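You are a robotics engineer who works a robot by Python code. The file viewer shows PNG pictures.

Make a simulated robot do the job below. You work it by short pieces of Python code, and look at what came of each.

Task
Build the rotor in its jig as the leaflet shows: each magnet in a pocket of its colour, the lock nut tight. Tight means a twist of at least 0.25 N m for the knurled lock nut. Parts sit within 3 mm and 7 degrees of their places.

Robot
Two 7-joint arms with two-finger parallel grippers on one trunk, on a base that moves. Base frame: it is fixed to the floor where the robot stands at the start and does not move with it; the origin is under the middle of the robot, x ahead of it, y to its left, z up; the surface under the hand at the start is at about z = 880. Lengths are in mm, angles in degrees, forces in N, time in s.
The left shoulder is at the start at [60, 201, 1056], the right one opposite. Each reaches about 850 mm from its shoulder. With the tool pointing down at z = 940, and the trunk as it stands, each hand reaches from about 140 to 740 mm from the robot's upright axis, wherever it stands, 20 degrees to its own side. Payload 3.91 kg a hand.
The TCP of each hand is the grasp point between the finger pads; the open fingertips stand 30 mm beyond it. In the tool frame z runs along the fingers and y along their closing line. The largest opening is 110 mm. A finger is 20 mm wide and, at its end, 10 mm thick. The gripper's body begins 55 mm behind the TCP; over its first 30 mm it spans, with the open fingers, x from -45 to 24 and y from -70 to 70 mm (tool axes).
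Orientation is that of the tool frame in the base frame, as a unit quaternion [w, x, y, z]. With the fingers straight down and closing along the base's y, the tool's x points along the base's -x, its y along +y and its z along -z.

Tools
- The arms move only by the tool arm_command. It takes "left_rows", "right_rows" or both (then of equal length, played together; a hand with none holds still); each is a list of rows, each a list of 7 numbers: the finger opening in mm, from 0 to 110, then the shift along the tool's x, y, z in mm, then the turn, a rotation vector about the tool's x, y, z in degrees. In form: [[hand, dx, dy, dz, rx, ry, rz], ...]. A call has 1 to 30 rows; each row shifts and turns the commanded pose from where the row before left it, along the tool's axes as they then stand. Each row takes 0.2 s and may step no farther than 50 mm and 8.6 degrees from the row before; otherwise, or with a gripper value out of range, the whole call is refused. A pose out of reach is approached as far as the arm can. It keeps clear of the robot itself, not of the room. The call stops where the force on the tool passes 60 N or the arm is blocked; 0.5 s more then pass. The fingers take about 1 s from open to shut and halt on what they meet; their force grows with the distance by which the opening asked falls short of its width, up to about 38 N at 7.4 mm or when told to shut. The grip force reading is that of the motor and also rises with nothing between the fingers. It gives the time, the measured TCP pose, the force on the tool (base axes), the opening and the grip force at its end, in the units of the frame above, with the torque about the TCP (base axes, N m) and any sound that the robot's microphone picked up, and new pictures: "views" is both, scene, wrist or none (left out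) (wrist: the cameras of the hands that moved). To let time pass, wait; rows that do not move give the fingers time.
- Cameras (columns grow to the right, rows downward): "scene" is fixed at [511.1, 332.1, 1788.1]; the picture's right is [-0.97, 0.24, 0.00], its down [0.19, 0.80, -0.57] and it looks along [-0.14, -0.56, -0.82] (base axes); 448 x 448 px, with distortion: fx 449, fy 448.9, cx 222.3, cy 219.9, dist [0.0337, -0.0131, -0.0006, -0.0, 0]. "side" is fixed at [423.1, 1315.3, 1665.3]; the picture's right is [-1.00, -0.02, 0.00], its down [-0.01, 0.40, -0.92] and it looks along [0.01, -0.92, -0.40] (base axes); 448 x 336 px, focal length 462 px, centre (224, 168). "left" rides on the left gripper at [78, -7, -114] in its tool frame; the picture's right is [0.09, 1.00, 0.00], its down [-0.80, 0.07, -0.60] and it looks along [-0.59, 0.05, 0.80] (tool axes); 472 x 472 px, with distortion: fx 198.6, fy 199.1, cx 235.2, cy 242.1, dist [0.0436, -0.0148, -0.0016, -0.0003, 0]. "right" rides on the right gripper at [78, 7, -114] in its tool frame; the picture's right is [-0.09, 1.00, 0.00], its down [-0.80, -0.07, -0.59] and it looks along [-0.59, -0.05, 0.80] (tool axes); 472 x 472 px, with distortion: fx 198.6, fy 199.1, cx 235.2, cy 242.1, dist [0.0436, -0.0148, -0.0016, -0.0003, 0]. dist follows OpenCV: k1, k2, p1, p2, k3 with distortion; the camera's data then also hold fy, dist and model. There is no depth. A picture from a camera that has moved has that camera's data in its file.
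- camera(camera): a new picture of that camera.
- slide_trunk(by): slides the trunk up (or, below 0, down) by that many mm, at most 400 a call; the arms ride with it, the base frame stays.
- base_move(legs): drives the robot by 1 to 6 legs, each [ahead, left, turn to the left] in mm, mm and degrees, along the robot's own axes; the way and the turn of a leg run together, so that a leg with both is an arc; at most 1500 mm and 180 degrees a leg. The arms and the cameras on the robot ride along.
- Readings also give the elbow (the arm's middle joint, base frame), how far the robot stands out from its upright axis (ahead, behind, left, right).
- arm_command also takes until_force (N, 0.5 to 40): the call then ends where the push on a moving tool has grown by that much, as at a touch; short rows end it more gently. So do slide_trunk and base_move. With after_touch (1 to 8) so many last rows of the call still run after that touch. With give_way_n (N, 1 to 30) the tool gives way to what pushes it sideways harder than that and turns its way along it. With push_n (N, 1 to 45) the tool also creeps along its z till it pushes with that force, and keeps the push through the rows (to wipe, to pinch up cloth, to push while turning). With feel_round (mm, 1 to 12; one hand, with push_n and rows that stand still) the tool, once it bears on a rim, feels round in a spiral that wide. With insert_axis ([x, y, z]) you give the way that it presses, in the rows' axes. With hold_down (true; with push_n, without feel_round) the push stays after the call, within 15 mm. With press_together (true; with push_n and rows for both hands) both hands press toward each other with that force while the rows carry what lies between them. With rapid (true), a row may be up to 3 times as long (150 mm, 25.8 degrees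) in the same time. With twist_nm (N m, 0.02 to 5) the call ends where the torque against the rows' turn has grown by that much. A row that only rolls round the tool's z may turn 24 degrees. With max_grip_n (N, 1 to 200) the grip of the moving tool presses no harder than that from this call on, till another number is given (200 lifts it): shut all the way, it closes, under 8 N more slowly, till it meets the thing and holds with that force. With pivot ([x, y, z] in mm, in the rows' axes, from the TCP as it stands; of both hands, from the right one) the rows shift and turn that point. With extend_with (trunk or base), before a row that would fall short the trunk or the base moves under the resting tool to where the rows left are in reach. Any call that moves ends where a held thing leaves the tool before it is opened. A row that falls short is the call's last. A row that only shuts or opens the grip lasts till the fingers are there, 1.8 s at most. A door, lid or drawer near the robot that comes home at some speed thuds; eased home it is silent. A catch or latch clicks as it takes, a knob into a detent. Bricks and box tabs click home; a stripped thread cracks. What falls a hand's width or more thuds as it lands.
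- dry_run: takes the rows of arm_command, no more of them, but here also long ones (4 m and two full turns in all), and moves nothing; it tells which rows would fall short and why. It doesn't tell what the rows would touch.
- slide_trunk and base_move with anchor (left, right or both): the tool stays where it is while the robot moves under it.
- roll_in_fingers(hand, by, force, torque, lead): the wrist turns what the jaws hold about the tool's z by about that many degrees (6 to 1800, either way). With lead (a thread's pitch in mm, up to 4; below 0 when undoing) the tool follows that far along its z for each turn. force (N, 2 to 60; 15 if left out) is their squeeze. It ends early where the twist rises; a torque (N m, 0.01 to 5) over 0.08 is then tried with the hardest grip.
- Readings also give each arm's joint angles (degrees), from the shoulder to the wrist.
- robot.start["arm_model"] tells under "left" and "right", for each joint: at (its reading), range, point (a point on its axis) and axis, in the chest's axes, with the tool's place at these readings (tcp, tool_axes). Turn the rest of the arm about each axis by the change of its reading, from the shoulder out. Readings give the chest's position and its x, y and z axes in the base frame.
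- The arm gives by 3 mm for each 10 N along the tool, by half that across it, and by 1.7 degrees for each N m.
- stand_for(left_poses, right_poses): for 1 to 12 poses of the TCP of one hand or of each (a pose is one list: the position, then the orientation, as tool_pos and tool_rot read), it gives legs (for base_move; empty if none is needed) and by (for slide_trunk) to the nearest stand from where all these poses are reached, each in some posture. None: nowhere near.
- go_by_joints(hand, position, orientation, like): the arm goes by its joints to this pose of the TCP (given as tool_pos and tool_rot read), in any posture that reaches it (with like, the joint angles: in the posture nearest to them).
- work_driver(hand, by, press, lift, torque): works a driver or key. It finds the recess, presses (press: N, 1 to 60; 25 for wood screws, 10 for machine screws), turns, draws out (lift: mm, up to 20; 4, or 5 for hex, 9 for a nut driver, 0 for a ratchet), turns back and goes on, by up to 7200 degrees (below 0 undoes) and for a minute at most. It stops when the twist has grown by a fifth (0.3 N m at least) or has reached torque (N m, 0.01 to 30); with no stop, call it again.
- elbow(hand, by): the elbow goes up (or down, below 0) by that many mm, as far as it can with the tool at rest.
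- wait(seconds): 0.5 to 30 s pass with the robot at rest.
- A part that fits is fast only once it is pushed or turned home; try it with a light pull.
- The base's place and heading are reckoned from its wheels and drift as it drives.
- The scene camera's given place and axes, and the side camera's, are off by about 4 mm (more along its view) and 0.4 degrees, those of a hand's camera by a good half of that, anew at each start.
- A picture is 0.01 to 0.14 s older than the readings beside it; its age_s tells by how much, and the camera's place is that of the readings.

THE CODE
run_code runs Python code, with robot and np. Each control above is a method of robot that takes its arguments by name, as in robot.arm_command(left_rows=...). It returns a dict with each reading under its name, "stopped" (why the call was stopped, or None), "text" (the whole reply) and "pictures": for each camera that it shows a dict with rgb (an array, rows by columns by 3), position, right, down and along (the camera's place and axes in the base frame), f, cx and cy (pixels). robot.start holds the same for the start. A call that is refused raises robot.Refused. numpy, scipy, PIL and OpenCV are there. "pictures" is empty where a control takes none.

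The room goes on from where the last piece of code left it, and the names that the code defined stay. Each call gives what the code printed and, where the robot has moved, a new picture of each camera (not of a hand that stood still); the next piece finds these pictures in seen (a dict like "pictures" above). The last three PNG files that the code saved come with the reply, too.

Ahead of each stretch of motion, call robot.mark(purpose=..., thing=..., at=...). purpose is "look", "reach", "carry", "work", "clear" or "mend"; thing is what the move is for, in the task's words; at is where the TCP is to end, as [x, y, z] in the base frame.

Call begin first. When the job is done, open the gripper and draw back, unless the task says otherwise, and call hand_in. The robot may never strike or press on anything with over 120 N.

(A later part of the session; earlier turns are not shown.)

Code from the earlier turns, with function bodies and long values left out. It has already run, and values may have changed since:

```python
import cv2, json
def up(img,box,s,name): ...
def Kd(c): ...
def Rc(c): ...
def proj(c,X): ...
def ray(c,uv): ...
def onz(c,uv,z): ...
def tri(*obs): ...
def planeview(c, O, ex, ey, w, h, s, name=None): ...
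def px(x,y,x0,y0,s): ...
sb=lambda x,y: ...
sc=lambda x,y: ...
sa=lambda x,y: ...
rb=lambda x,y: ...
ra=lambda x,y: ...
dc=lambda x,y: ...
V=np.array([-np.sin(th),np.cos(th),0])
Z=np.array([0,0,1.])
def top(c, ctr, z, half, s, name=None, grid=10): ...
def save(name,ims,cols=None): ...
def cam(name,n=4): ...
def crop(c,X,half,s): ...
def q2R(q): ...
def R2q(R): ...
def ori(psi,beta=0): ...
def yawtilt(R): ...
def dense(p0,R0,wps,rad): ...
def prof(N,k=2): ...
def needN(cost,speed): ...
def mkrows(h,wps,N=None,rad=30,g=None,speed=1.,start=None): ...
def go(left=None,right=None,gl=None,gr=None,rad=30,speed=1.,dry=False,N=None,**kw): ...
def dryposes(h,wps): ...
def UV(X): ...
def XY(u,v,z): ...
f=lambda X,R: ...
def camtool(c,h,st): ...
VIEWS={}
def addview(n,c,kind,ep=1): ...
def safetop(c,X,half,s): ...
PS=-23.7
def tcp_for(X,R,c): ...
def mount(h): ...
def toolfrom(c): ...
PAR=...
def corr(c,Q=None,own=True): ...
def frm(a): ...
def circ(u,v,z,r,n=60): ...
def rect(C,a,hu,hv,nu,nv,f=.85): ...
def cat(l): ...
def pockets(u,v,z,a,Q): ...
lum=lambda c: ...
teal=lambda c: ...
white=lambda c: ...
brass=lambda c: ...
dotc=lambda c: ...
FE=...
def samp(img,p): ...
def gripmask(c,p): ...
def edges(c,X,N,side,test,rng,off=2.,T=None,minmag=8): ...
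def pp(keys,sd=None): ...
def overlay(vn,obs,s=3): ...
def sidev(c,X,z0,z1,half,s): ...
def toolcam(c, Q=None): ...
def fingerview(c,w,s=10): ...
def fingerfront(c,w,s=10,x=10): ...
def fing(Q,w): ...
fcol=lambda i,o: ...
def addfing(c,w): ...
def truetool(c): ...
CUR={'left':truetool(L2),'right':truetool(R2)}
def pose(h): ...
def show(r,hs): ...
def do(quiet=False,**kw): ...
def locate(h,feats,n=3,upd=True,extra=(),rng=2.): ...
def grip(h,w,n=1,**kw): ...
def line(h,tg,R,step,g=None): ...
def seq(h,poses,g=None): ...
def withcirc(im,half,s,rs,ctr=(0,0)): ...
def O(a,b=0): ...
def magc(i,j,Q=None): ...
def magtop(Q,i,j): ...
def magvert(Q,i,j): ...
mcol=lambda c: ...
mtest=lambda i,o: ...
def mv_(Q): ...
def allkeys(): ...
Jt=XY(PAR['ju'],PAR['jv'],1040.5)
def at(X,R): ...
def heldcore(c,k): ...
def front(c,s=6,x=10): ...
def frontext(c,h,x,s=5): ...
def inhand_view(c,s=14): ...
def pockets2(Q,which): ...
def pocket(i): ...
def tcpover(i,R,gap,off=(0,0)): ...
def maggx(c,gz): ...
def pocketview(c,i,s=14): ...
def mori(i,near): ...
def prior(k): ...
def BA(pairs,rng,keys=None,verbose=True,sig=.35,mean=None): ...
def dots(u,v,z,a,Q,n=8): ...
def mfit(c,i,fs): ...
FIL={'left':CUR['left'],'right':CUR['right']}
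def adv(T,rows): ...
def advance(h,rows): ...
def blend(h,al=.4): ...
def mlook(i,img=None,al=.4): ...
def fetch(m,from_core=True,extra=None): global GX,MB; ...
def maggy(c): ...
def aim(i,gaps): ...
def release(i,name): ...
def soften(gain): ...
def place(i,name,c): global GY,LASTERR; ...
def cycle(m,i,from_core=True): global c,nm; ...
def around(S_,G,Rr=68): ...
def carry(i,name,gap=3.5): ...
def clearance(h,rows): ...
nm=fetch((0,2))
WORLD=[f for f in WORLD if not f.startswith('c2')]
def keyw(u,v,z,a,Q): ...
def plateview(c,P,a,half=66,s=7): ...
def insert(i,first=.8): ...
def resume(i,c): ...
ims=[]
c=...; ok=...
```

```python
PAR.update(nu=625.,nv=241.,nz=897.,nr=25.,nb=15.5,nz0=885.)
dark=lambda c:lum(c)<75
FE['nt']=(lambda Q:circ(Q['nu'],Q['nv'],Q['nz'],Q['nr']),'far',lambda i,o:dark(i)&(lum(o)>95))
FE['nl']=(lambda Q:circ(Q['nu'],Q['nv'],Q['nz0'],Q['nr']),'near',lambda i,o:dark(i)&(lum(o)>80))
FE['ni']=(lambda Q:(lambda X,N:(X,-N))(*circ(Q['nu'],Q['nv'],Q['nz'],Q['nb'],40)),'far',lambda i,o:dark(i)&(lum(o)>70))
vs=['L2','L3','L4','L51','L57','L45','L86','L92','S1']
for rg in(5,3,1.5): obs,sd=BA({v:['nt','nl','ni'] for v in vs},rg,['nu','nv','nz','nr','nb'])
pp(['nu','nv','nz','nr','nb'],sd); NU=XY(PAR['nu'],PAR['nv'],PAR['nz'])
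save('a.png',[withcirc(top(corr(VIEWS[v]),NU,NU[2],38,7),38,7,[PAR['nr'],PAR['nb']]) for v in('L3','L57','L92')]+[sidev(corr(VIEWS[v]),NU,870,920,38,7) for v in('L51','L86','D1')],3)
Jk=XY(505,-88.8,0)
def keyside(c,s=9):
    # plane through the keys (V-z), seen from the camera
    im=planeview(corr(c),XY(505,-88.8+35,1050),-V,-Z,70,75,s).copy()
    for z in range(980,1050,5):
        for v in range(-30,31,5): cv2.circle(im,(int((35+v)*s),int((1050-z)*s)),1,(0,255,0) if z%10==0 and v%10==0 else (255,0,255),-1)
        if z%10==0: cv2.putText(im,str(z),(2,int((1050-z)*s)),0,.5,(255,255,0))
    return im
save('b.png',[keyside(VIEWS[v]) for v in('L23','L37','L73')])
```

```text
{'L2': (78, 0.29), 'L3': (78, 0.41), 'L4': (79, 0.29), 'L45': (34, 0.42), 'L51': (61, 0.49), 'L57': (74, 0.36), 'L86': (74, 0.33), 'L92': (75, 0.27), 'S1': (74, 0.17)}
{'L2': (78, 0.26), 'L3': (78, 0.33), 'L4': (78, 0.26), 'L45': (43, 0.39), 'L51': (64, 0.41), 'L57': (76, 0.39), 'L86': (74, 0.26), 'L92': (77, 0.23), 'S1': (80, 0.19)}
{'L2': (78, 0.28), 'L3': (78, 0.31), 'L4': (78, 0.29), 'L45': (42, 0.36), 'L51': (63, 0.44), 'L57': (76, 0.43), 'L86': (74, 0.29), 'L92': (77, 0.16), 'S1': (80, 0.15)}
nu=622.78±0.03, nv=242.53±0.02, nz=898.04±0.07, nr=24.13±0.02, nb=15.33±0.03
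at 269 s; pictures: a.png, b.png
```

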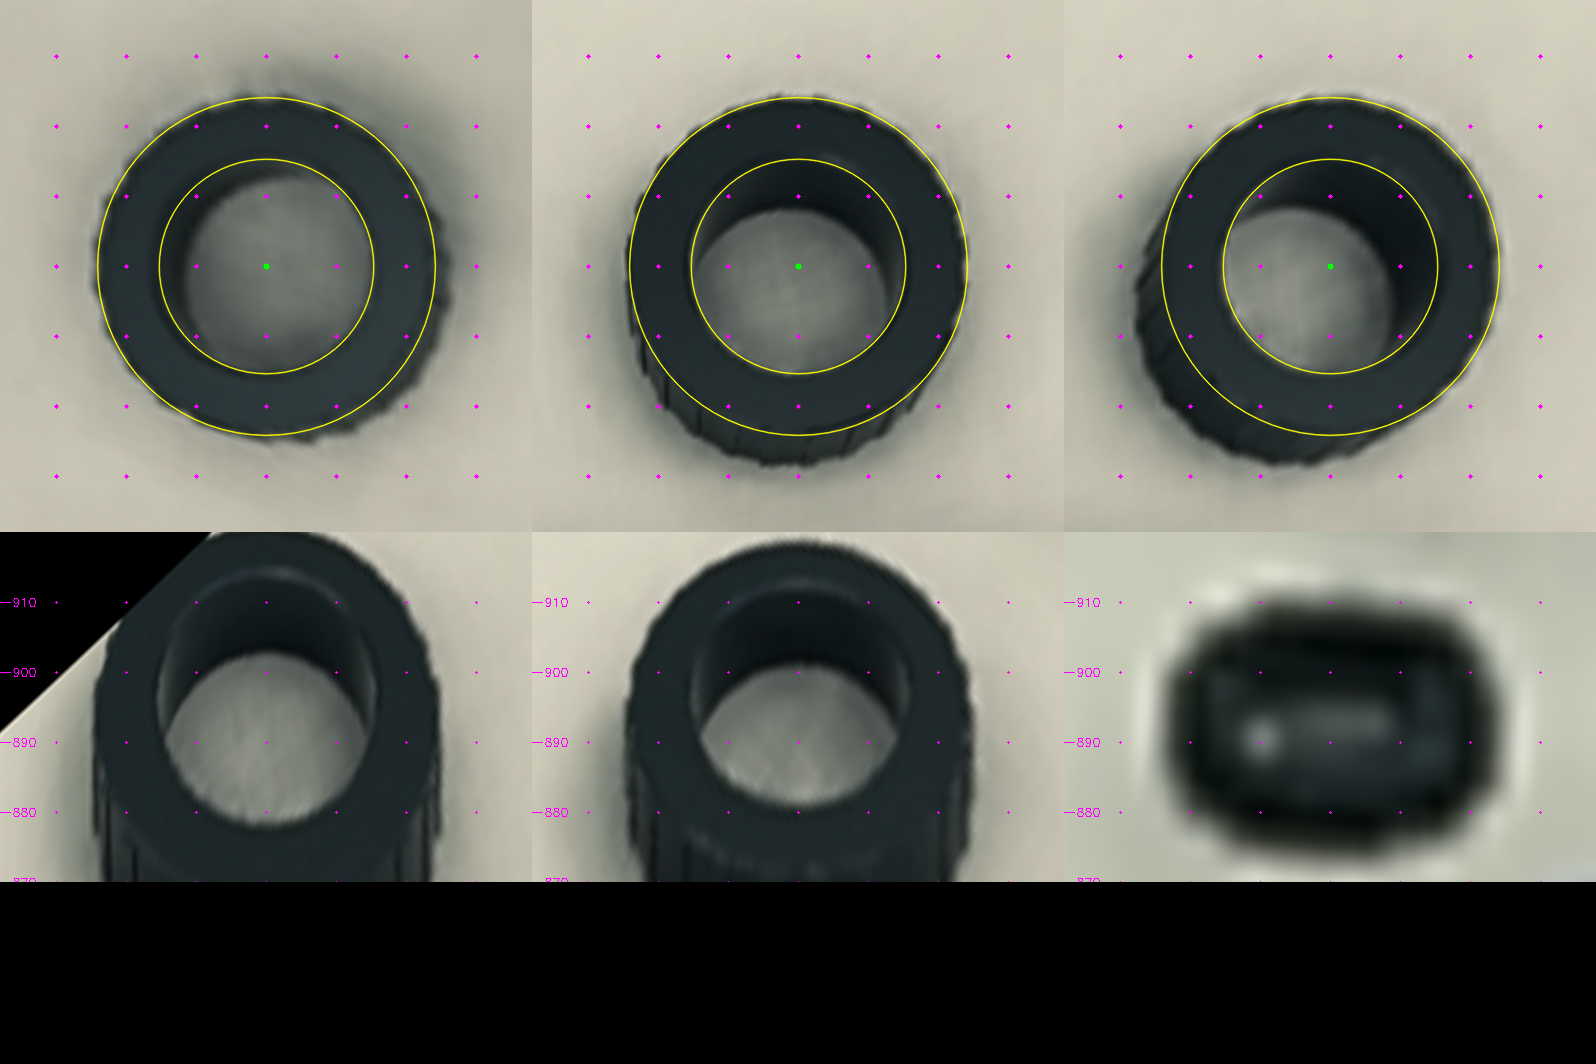

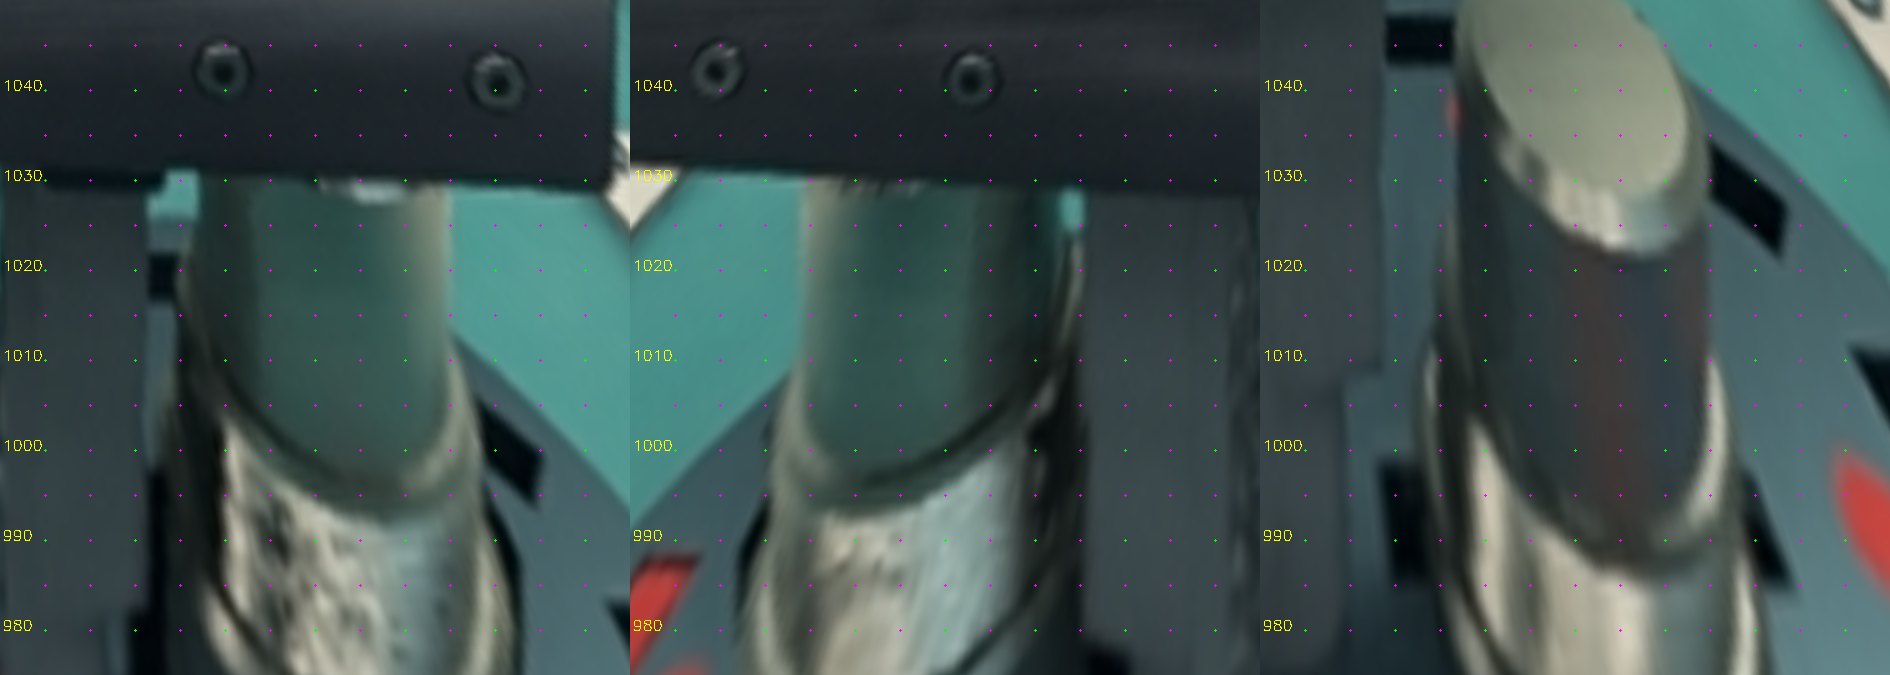

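```python
CUR['left']=FIL['left']; p,R=CUR['left']; Rn=O(30); GN=XY(PAR['nu'],PAR['nv'],918.5); a0=yawtilt(R)[0]-PS
wl=[(p+[0,0,18],R),(p+XY(25,45,22),O(a0+8)),(GN+[0,0,65],Rn),(GN,Rn)]
rows=mkrows('left',wl,rad=[9,25,35],g=lambda s:15 if s<.3 else 66,speed=.75); print(len(rows),clearance('left',rows))
print(robot.dry_run(left_rows=rows)['text'])
robot.mark(purpose='reach',thing='lock nut',at=GN.tolist())
r=do(left_rows=rows)
cl=locate('left',WORLD+['nt','nl','ni']); blend('left')
cr=locate('right',WORLD+['p2k'],extra=['p2u','p2v','p2a'])
Sx=addview('S5',cam('scene'),'scene'); save('a.png',[top(corr(Sx),Jk,992.7,66,7,grid=0)])
```

```text
18 2.9
every row is in reach
left UV [621.3 243.3 920.8] read-cur [-1.5  0.7  2.3] yaw 30.4 [0.0, -0.3, -0.0] F [-0.5 -0.3 -0.5] T [ 0.01 -0.    0.01] w 65.8 0.1
  t 272.7 stopped None []
L110 n 79 vis UV [621.1 242.2 920.2] yaw 30.21 [0.01, -0.28, -0.0] vis-cur [-1.7 -0.3  1.7] [ 0.01 -0.28 -0.21] own [ 0.15 -0.13  1.25  0.03 -0.   -0.01] sd [0.17 0.18 0.17]
R24 n 82 vis UV [ 593.5 -504.1  926.1] yaw -55.48 [-0.07, 0.36, -0.0] vis-cur [-0.2  0.1  0.5] [-0.06 -0.01  0.03] own [ 0.15  0.9   0.88 -0.01  0.01  0.01] sd [0.24 0.23 0.15]
p2u=580.96±0.14, p2v=-482.60±0.19, p2a=35.42±0.25
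at 273 s; pictures: scene, left, side, a.png
```

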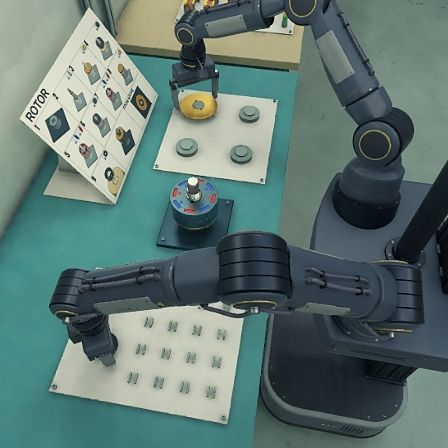

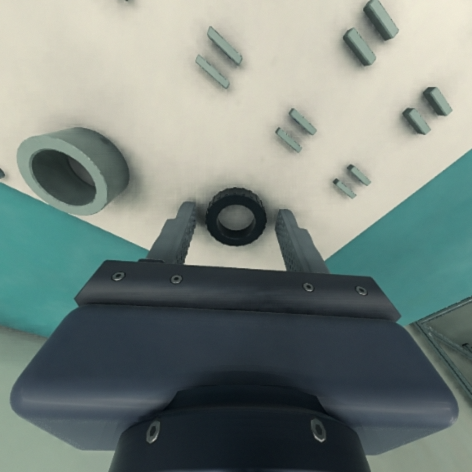

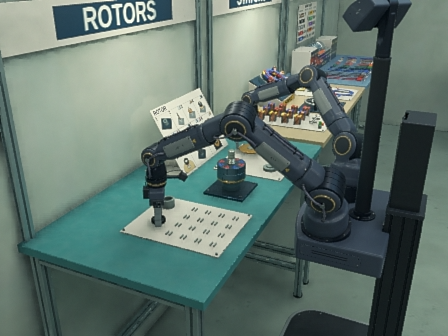

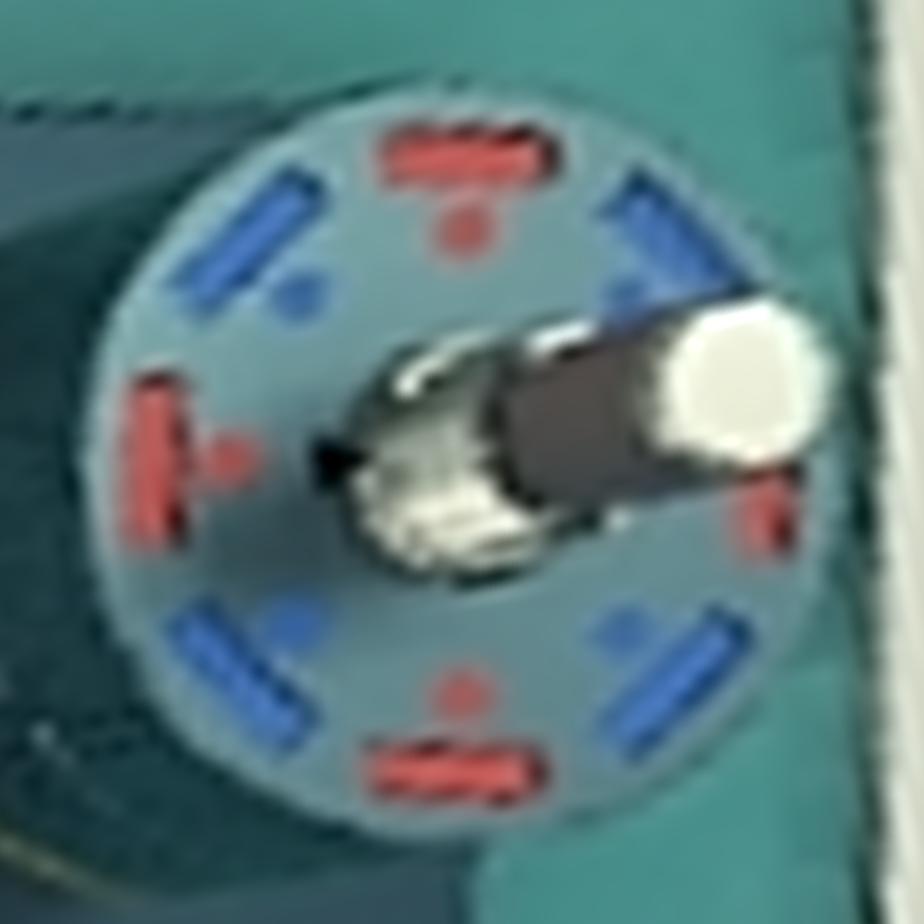

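```python
a=PAR['p2a']; Rp2=O(-90+a,0.1); hxp=frm(a)[1]; tg=XY(PAR['p2u'],PAR['p2v'],927.2)
le=(CUR['right'][0]-tg)@frm(a)[0]; print('lateral',le); tg=tg+.25*le*frm(a)[0]
robot.mark(purpose='reach',thing='second end plate',at=tg.tolist())
r=do(right_rows=seq('right',[(tg+dv*hxp,Rp2) for dv in(-21,-17,-13,-9,-5,-2,0)]),until_force=12)
cg=locate('right',WORLD+['p2k'],extra=['p2u','p2v','p2a'])
```

```text
lateral -2.22237223418843
right UV [ 581.7 -484.5  926.3] read-cur [ 1.2 -1.5 -0.9] yaw -54.7 [0.2, 0.0, 0.0] F [-0.5  0.4  0.4] T [ 0.01 -0.05  0.  ] w 110.0 0.2
  t 274.4 stopped None []
R25 n 68 vis UV [ 580.5 -481.9  927.4] yaw -54.71 [0.29, -0.06, -0.0] vis-cur [-0.   1.   0.2] [ 0.29 -0.15  0.13] own [-0.19 -0.2   0.1  -0.03  0.02  0.02] sd [0.27 0.28 0.2 ]
p2u=580.12±0.17, p2v=-482.60±0.24, p2a=36.17±0.25
at 274 s; pictures: scene, right, side
```

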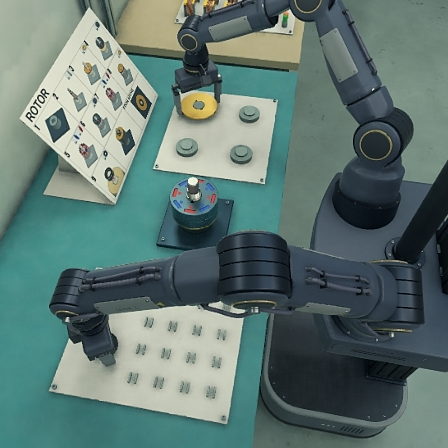

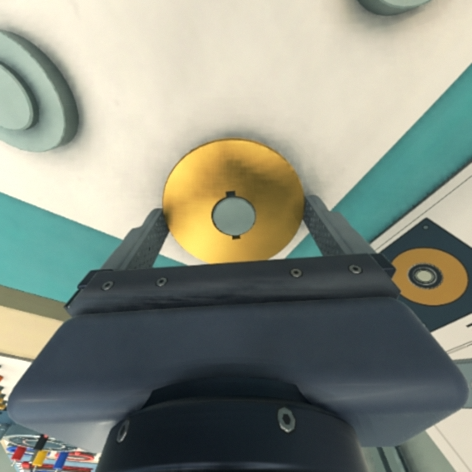

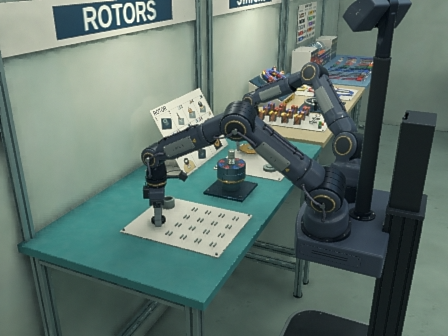

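```python
r=grip('right',0)
cg=locate('right',WORLD+['p2k'],extra=['p2u','p2v','p2a'])
p,R=CUR['right']; P2=XY(PAR['p2u'],PAR['p2v'],PAR['pz']); HOLD=R.inv().apply(P2-p); DYAW=yawtilt(R)[0]-PS-PAR['p2a']; print(HOLD,DYAW)
save('a.png',[plateview(cg,P2,PAR['p2a'],62,8)])
```

```text
right UV [ 582.8 -484.6  925. ] read-cur [ 2.4 -2.6 -2.4] yaw -54.7 [0.3, 0.0, 0.0] F [-0.2  0.9  0.9] T [-0.01  0.04  0.  ] w 108.6 38.3
  t 275.9 stopped None []
R26 n 65 vis UV [ 580.4 -482.1  926.9] yaw -54.74 [0.36, 0.01, 0.0] vis-cur [-0.1 -0.2 -0.5] [0.07 0.06 0.02] own [-0.24 -0.2   0.02 -0.03  0.01  0.01] sd [0.27 0.28 0.2 ]
p2u=580.49±0.17, p2v=-482.82±0.24, p2a=36.12±0.27
[-0.64266884 -0.17605951 23.56016412] -90.86341733552285
at 276 s; pictures: scene, side, a.png
```

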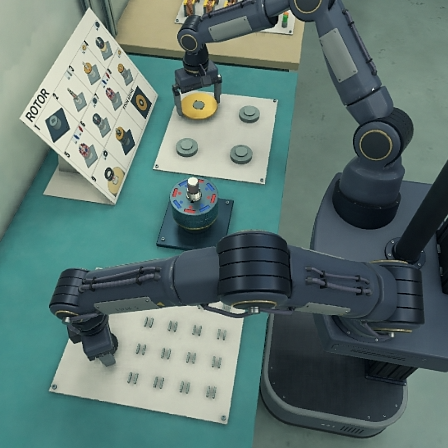

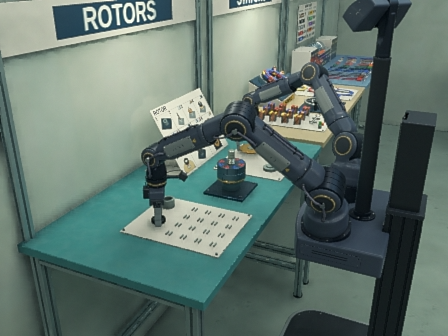

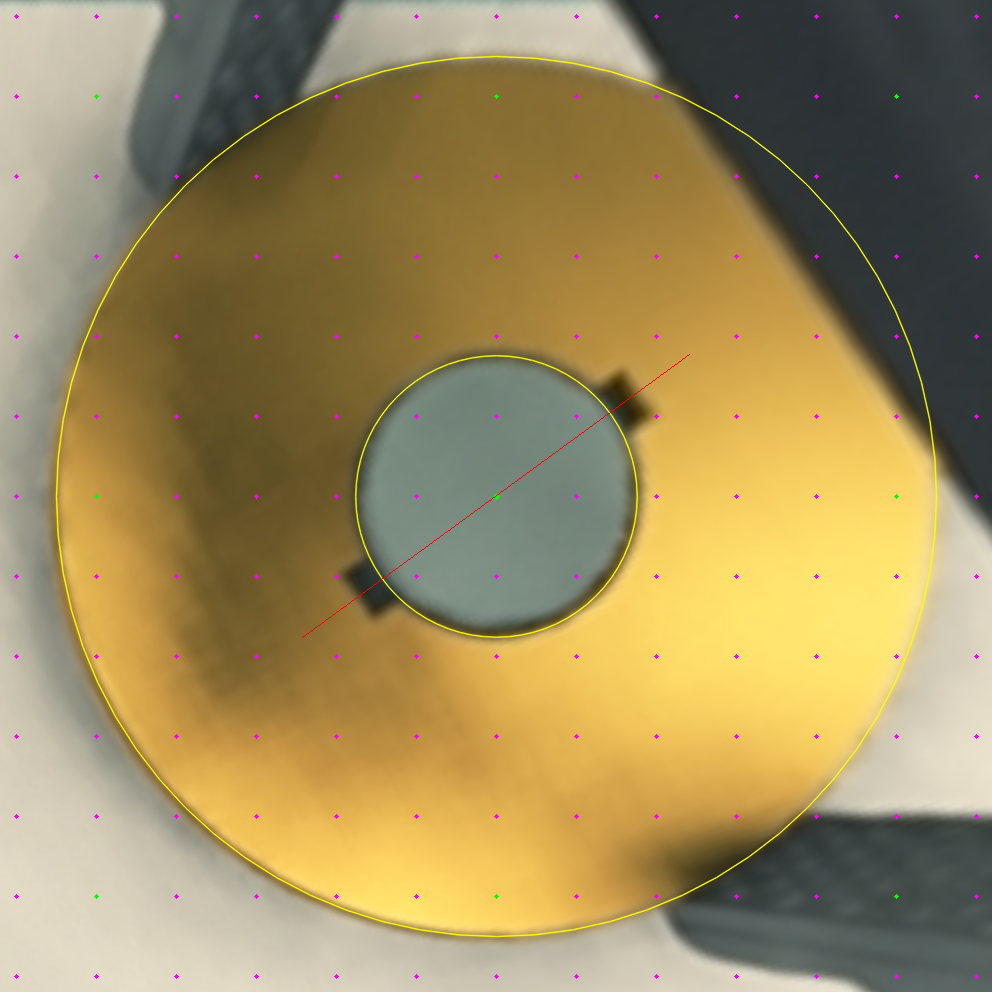

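```python
Rg=CUR['right'][1]; Rj=O(DYAW-.2,0); su,sv=504.8,-88.6
wr=[(at(P2+[0,0,70],Rg),Rg),(at(XY(520,-200,1070),Rj),Rj),(at(XY(su,sv,1070),Rj),Rj),(at(XY(su,sv,1053),Rj),Rj)]
go(right=wr,rad=[35,50,10],speed=.7,dry=True)
robot.mark(purpose='carry',thing='second end plate',at=at(XY(su,sv,999),Rj).tolist())
go(right=wr,rad=[35,50,10],speed=.7)
WORLD=[f for f in WORLD if not f.startswith('p2')]
cr=locate('right',WORLD)
p,R=CUR['right']; Pc=p+R.apply(HOLD); print(UV(Pc))
save('a.png',[plateview(cr,Pc,yawtilt(R)[0]-PS-DYAW,62,7),withcirc(top(corr(cr),Jt,1040.5,30,11),30,11,[12.5])])
```

```text
17 every row is in reach
right UV [ 504.9  -90.5 1077.9] read-cur [-0.1 -2.5  1.3] yaw -91.0 [-0.0, 0.2, -0.0] F [-0.  -1.7 -4.3] T [ 0.02 -0.    0.02] w 108.6 38.0
  t 279.8 stopped None []
R27 n 24 vis UV [ 506.3  -89.9 1078. ] yaw -90.82 [-0.13, 0.28, -0.0] vis-cur [ 1.3 -2.   1.4] [-0.13  0.28 -0.24] own [ 0.35 -0.27  0.77 -0.02 -0.01 -0.02] sd [0.36 0.32 0.48]
[[ 506.2  -90.5 1054.4]]
at 280 s; pictures: scene, right, side, a.png
```

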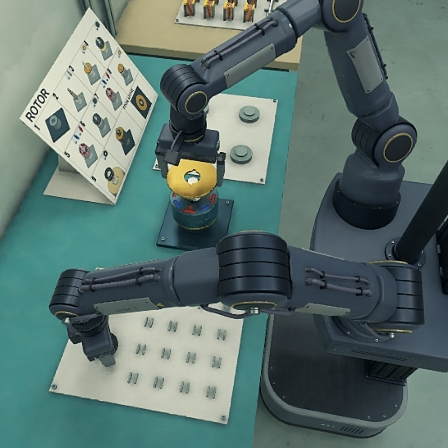

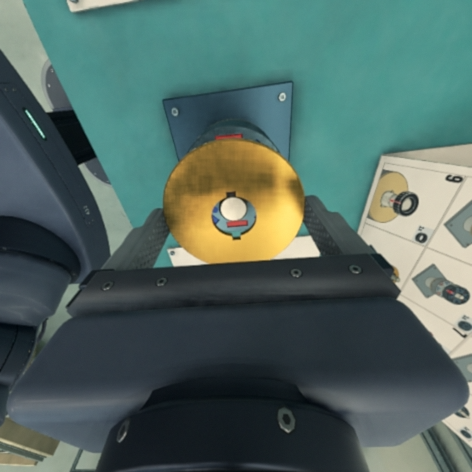

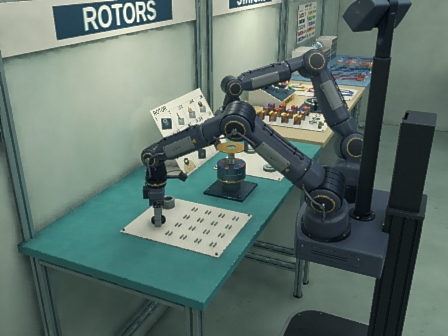

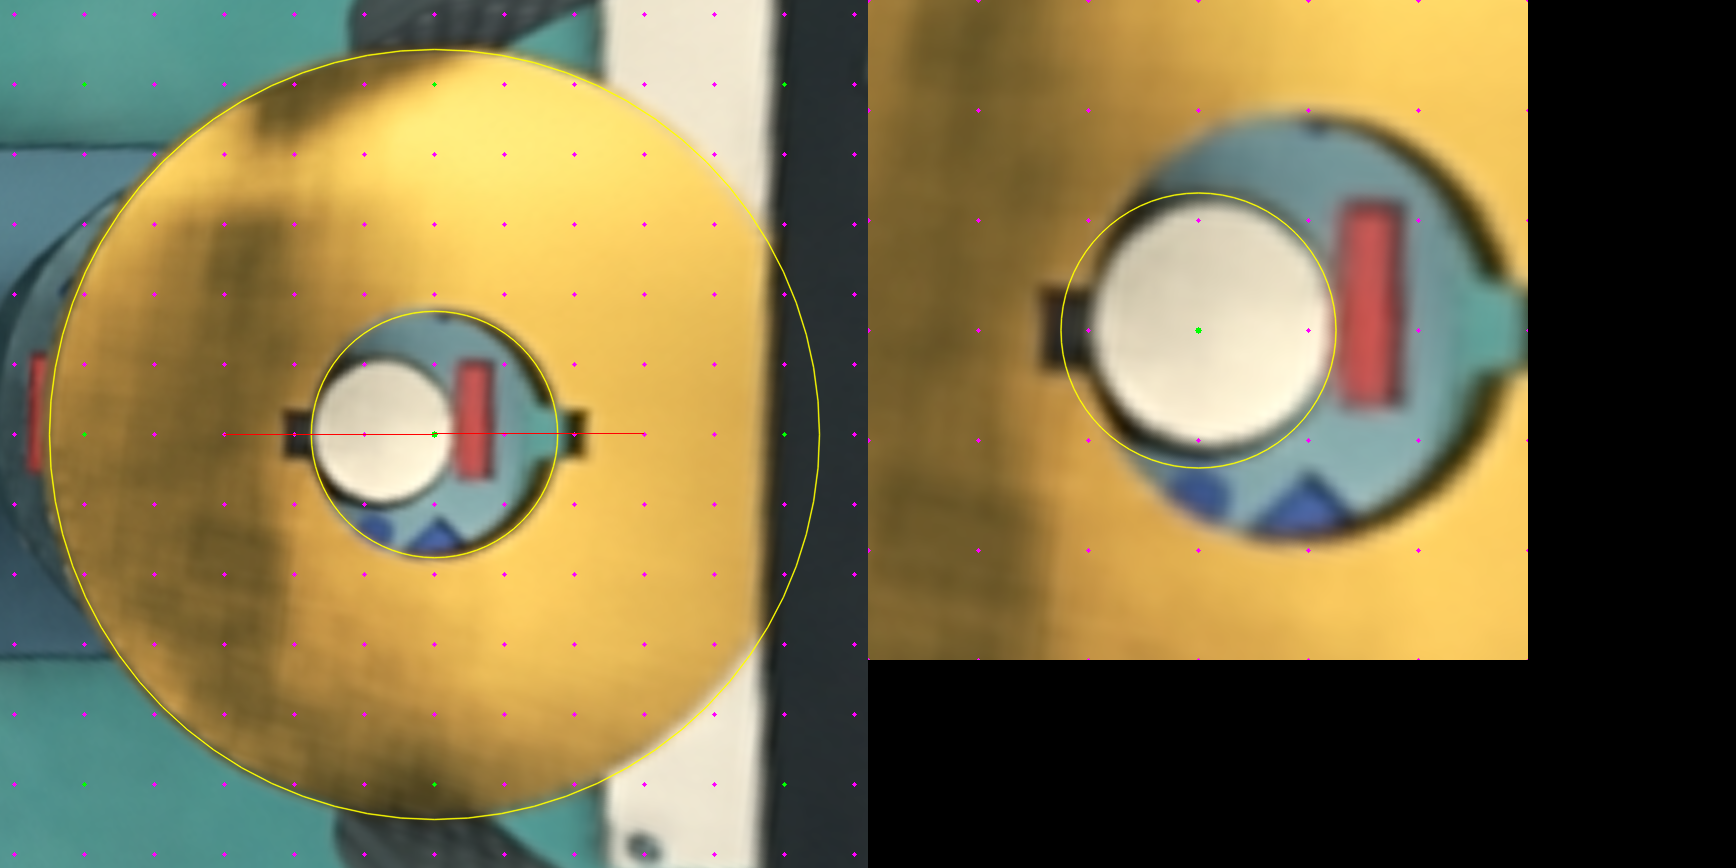

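```python
go(right=[(at(XY(505.7,-89.6,1040),Rj),Rj),(at(XY(505.7,-89.6,1006),Rj),Rj)],rad=5,N=6,until_force=6)
cr=locate('right',WORLD)
p,R=CUR['right']; Pc=p+R.apply(HOLD); print(UV(Pc))
save('a.png',[withcirc(top(corr(cr),Pc,Pc[2],30,11),30,11,[17.6,15]),withcirc(top(corr(cr),Jt,1040.7,30,11),30,11,[12.5,10.7])])
```

```text
right UV [ 502.7  -89.1 1028. ] read-cur [-3.2 -0.2 -1.6] yaw -91.3 [-0.0, -0.2, 0.0] F [ 0.   0.2 -3.8] T [ 0.01 -0.03  0.  ] w 108.6 37.8
  t 282.1 stopped None []
R28 n 24 vis UV [ 503.9  -88.7 1028.7] yaw -91.27 [-0.11, -0.12, 0.0] vis-cur [-2.   0.2 -0.9] [-0.11 -0.12  0.21] own [ 0.39 -0.68  0.33 -0.05 -0.02 -0.02] sd [0.31 0.28 0.38]
[[ 503.7  -89.4 1005.1]]
at 282 s; pictures: scene, right, side, a.png
```

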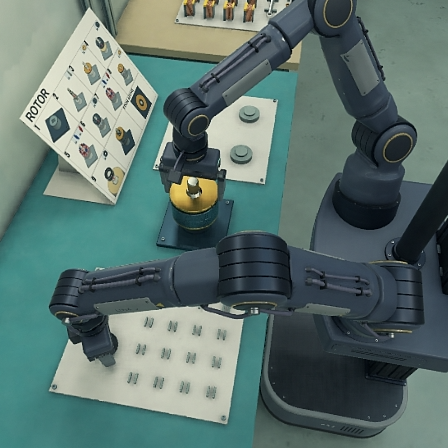

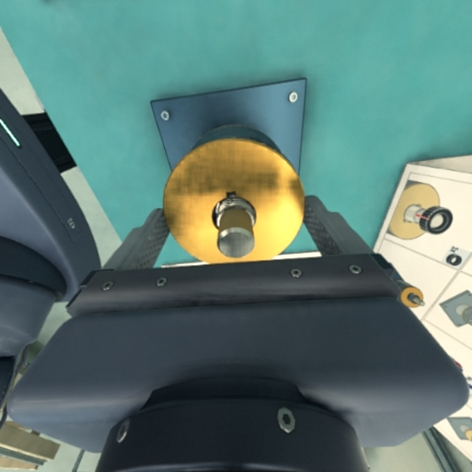

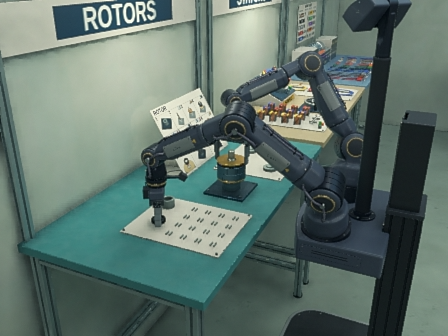

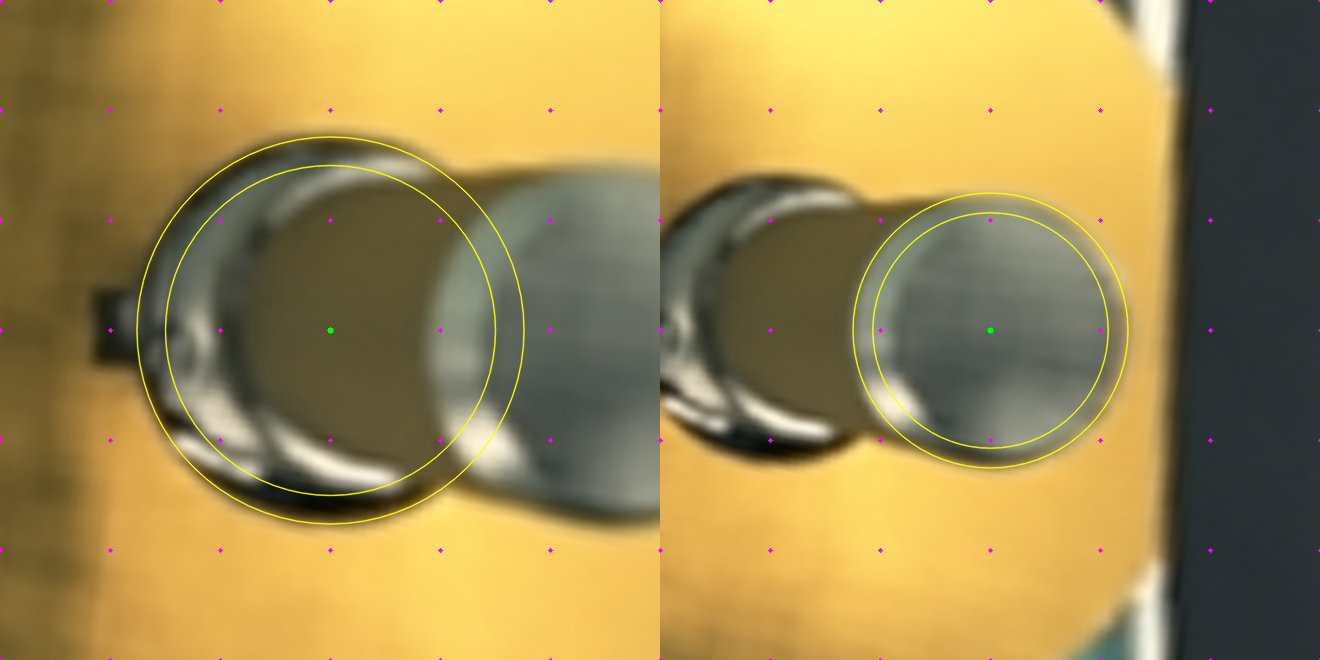

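```python
r=do(right_rows=seq('right',[(at(XY(504.8,-89.6,z),Rj),Rj) for z in(1003.5,1002,1000.5,999,997.8,996.6,995.4)]),until_force=5)
cr=locate('right',WORLD)
p,R=CUR['right']; Pc=p+R.apply(HOLD); print(UV(Pc))
save('a.png',[withcirc(top(corr(cr),Pc,Pc[2],30,11),30,11,[17.6,15]),withcirc(top(corr(cr),Jt,1040.7,30,11),30,11,[12.5,10.7])])
```

```text
right UV [ 504.5  -88.6 1023.6] read-cur [0. 0. 0.] yaw -91.3 [-0.2, -0.1, 0.0] F [-0.  -0.2 -3.4] T [-0.05  0.02  0.02] w 108.6 37.6
  t 284.1 stopped stopped in row 7 (right hand): the force on the tool changed by as much as was asked; the commanded pose now lies on the row's line, as far along as the tool got ["stopped in row 7 (right hand): the force on the tool changed by as much as was asked; the commanded pose now lies on the row's line, as far along as the tool got"]
R29 n 15 vis UV [ 505.3  -88.2 1022. ] yaw -91.19 [-0.1, -0.04, 0.0] vis-cur [ 0.8  0.4 -1.6] [ 0.09  0.08 -0.12] own [ 0.35 -1.56 -0.81 -0.05 -0.02 -0.  ] sd [0.3  0.27 0.45]
[[505.1 -88.9 998.5]]
at 284 s; pictures: scene, right, side, a.png
```

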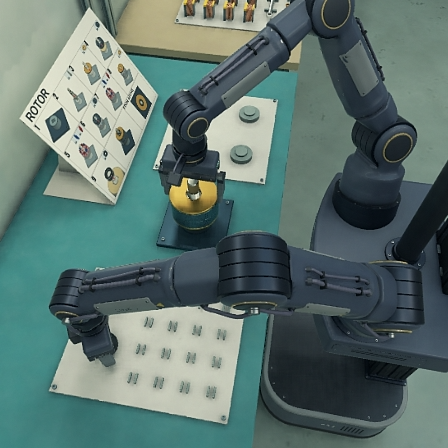

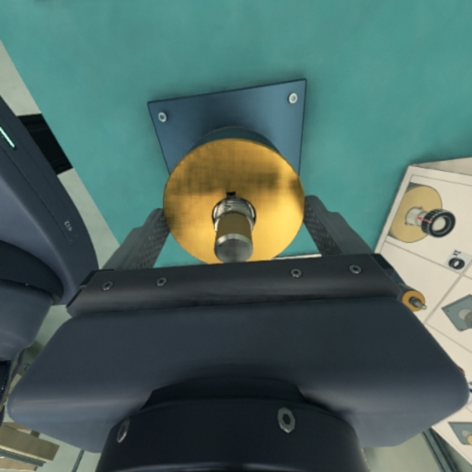

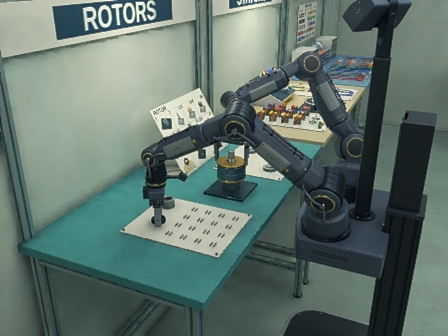

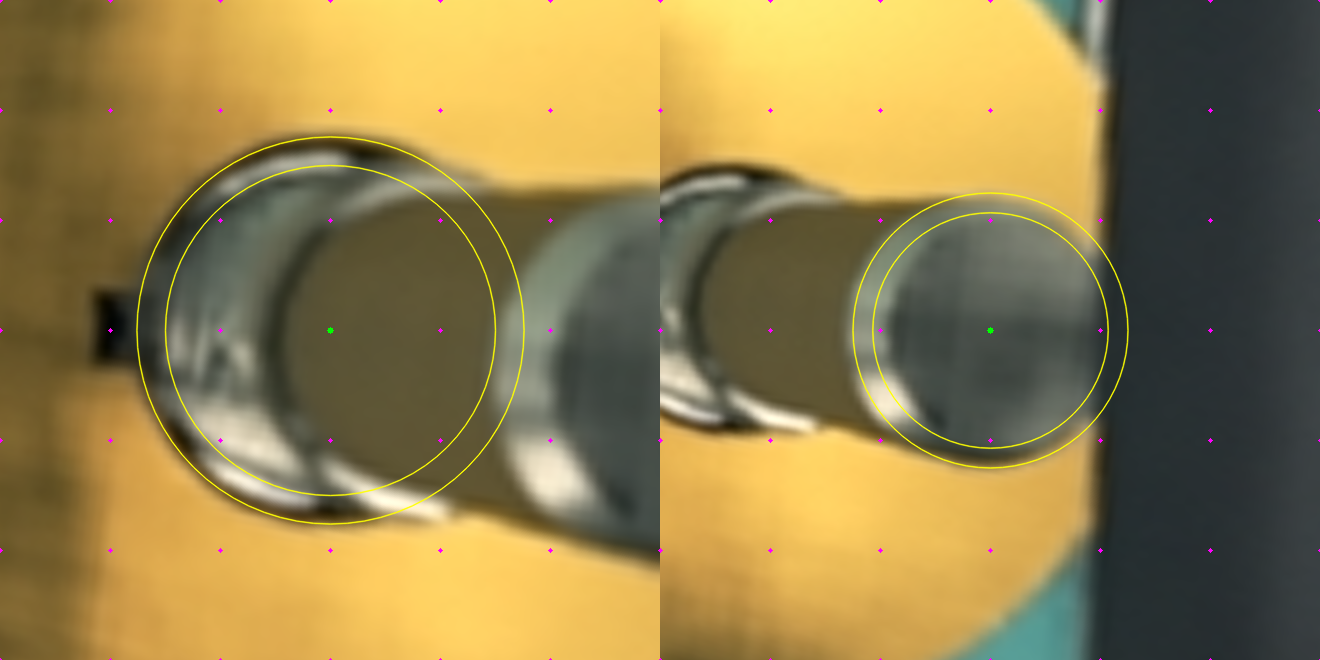

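```python
p,R=CUR['right']; hx=frm(-1.2)[1]
end=XY(480,-370,1090)
robot.mark(purpose='clear',thing='second end plate',at=end.tolist())
r=grip('right',110)
cr=locate('right',WORLD,upd=False); ims=[withcirc(top(corr(cr),Jk,998,30,11),30,11,[17.6,15])]
go(right=[(p-50*hx+[0,0,3],R),(end,R)],rad=24,speed=.6)
c=locate('left',WORLD+['nt','nl','ni']); p,R=CUR['left']; e=R.inv().apply(XY(PAR['nu'],PAR['nv'],918)-p); print(e)
robot.mark(purpose='reach',thing='lock nut',at=XY(PAR['nu'],PAR['nv'],918).tolist())
r=do(left_rows=[[56,*map(float,e*.85),0,0,0]],quiet=True); r=grip('left',0)
cg=locate('left',WORLD); blend('left')
for rg in(3,1.5): obs,sd=BA({cg['name']:['nt','nl','ni']},rg,['nu','nv'])
p,R=CUR['left']; NU=XY(PAR['nu'],PAR['nv'],PAR['nz']); NH=R.inv().apply(NU-p); print('nut top centre in tool',NH)
ims.append(withcirc(top(corr(cg),NU,NU[2],33,10),33,10,[PAR['nr'],PAR['nb']]))
Sx=addview('S6',cam('scene'),'scene'); ims.append(withcirc(top(corr(Sx),Jk,997.7,66,5,grid=0),66,5,[55,17.6]))
save('a.png',ims)
```

```text
right UV [ 504.6  -89.9 1021.5] read-cur [-0.7 -1.7 -0.5] yaw -91.3 [0.1, -0.1, -0.0] F [-0.6  0.5  2.7] T [ 0.08  0.15 -0.06] w 109.9 0.0
  t 285.2 stopped None []
R30 n 19 vis UV [ 505.8  -88.6 1021.6] yaw -91.23 [0.13, -0.08, -0.0] vis-cur [ 0.5 -0.4 -0.4] [ 0.23 -0.04  0.05] own [ 1.03 -0.43 -0.32 -0.01 -0.04 -0.  ] sd [0.28 0.27 0.34]
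right UV [ 478.8 -371.8 1089.2] read-cur [-1.2 -1.8 -0.8] yaw -91.3 [-0.0, -0.2, 0.0] F [ 0.1 -0.6 -0.5] T [-0.04 -0.05 -0.05] w 109.9 0.0
  t 288.7 stopped None []
L111 n 85 vis UV [621.1 242.8 920.3] yaw 30.16 [0.04, -0.27, -0.0] vis-cur [-0.1  0.5  0. ] [0.04 0.01 0.05] own [-0.5   0.01  0.09  0.02  0.01 -0.  ] sd [0.17 0.17 0.17]
[-1.35241056 -1.06698857  2.27029425]
left UV [621.3 241.7 918.5] read-cur [-1.2 -0.8  0.2] yaw 30.1 [-0.1, -0.2, 0.0] F [0.6 0.4 2.5] T [ 0.08 -0.01  0.01] w 47.1 38.1
  t 291.4 stopped None []
L112 n 22 vis UV [622.2 241.6 919.3] yaw 30.25 [-0.12, -0.03, 0.0] vis-cur [-0.4 -1.   0.9] [-0.17  0.24 -0.09] own [-0.63  0.57 -0.51  0.03  0.01 -0.  ] sd [0.55 0.36 0.43]
{'L112': (54, 0.2)}
{'L112': (53, 0.17)}
nut top centre in tool [-0.98248471  0.0463747  21.21058713]
at 291 s; pictures: scene, right, left, side, a.png
```

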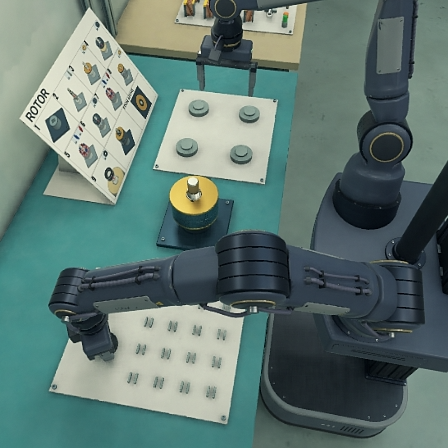

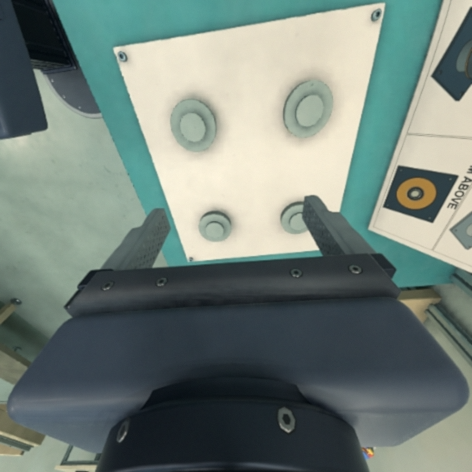

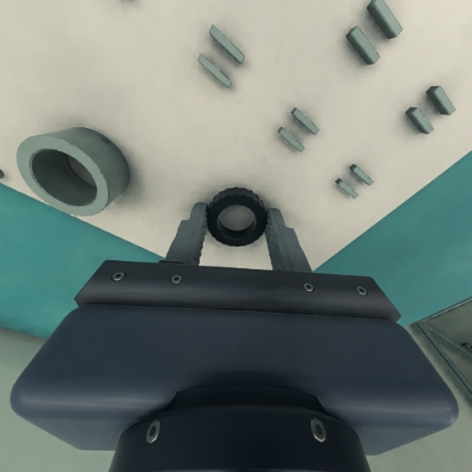

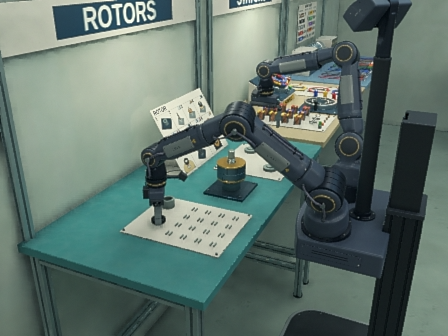

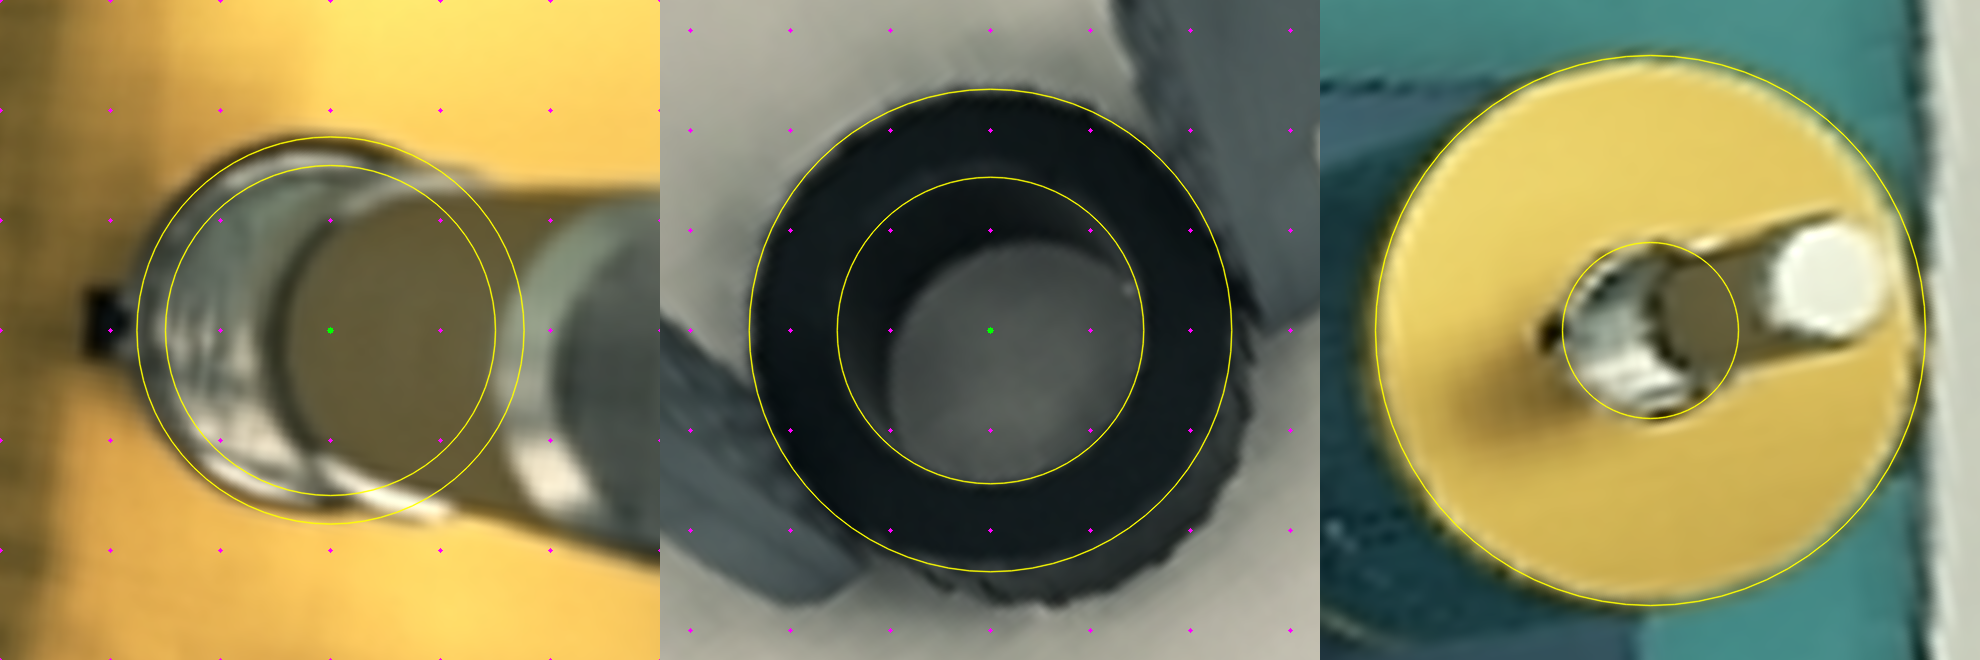

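```python
NH=np.array([-.9,0,21.]); Rn=O(130); su,sv=504.8,-88.7
def nat(X,R): return np.array(X,float)-R.apply(NH)
CUR['left']=FIL['left']; p,R=CUR['left']
wl=[(p+[0,0,60],O(35)),(nat(XY(530,10,1078),O(115)),O(115)),(nat(XY(su,sv,1078),Rn),Rn),(nat(XY(su,sv,1060),Rn),Rn)]
rows=mkrows('left',wl,rad=[30,45,10],speed=.8); print(len(rows),robot.dry_run(left_rows=rows)['text'])
robot.mark(purpose='carry',thing='lock nut',at=nat(XY(su,sv,1028),Rn).tolist())
r=do(left_rows=rows); print(r['left_joint angles'],[l for l in r['text'].split('\n') if 'allow' in l])
PAR.update(qu=504.9,qv=-88.7,qz=997.8)
FE['qt']=(lambda Q:circ(Q['qu'],Q['qv'],Q['qz'],55.0),'far',lambda i,o:brass(i)&~brass(o))
c=locate('left',WORLD); blend('left')
p,R=CUR['left']; Nc=p+R.apply(NH); print(UV(Nc))
save('a.png',[withcirc(top(corr(c),Nc,Nc[2],33,10),33,10,[PAR['nr'],PAR['nb']]),withcirc(top(corr(c),XY(su,sv,0),1040.7,33,10),33,10,[12.5,10.7]),withcirc(top(corr(c),XY(su,sv,0),997.8,66,5),66,5,[55])])
```

```text
20 every row is in reach
left UV [ 505.8  -91.4 1081.6] read-cur [ 0.4 -2.   0.6] yaw 130.2 [0.4, 0.1, 0.0] F [-0.6 -0.4 -0.7] T [0.02 0.02 0.03] w 47.1 37.9
  t 296.5 stopped None []
[-48.5, 38.5, -22.6, 77.0, -3.9, 76.5, 160.6] ["left joints allow a turn about the tool's z of: [360.0, -50.0]"]
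L113 n 90 vis UV [ 505.3  -90.8 1081.7] yaw 130.02 [0.28, 0.21, 0.0] vis-cur [-0.1 -1.4  0.7] [ 0.28  0.21 -0.02] own [-0.34 -0.09 -0.38  0.    0.02 -0.18] sd [0.37 0.28 0.17]
[[ 504.8  -90.1 1060.7]]
at 297 s; pictures: scene, left, side, a.png
```

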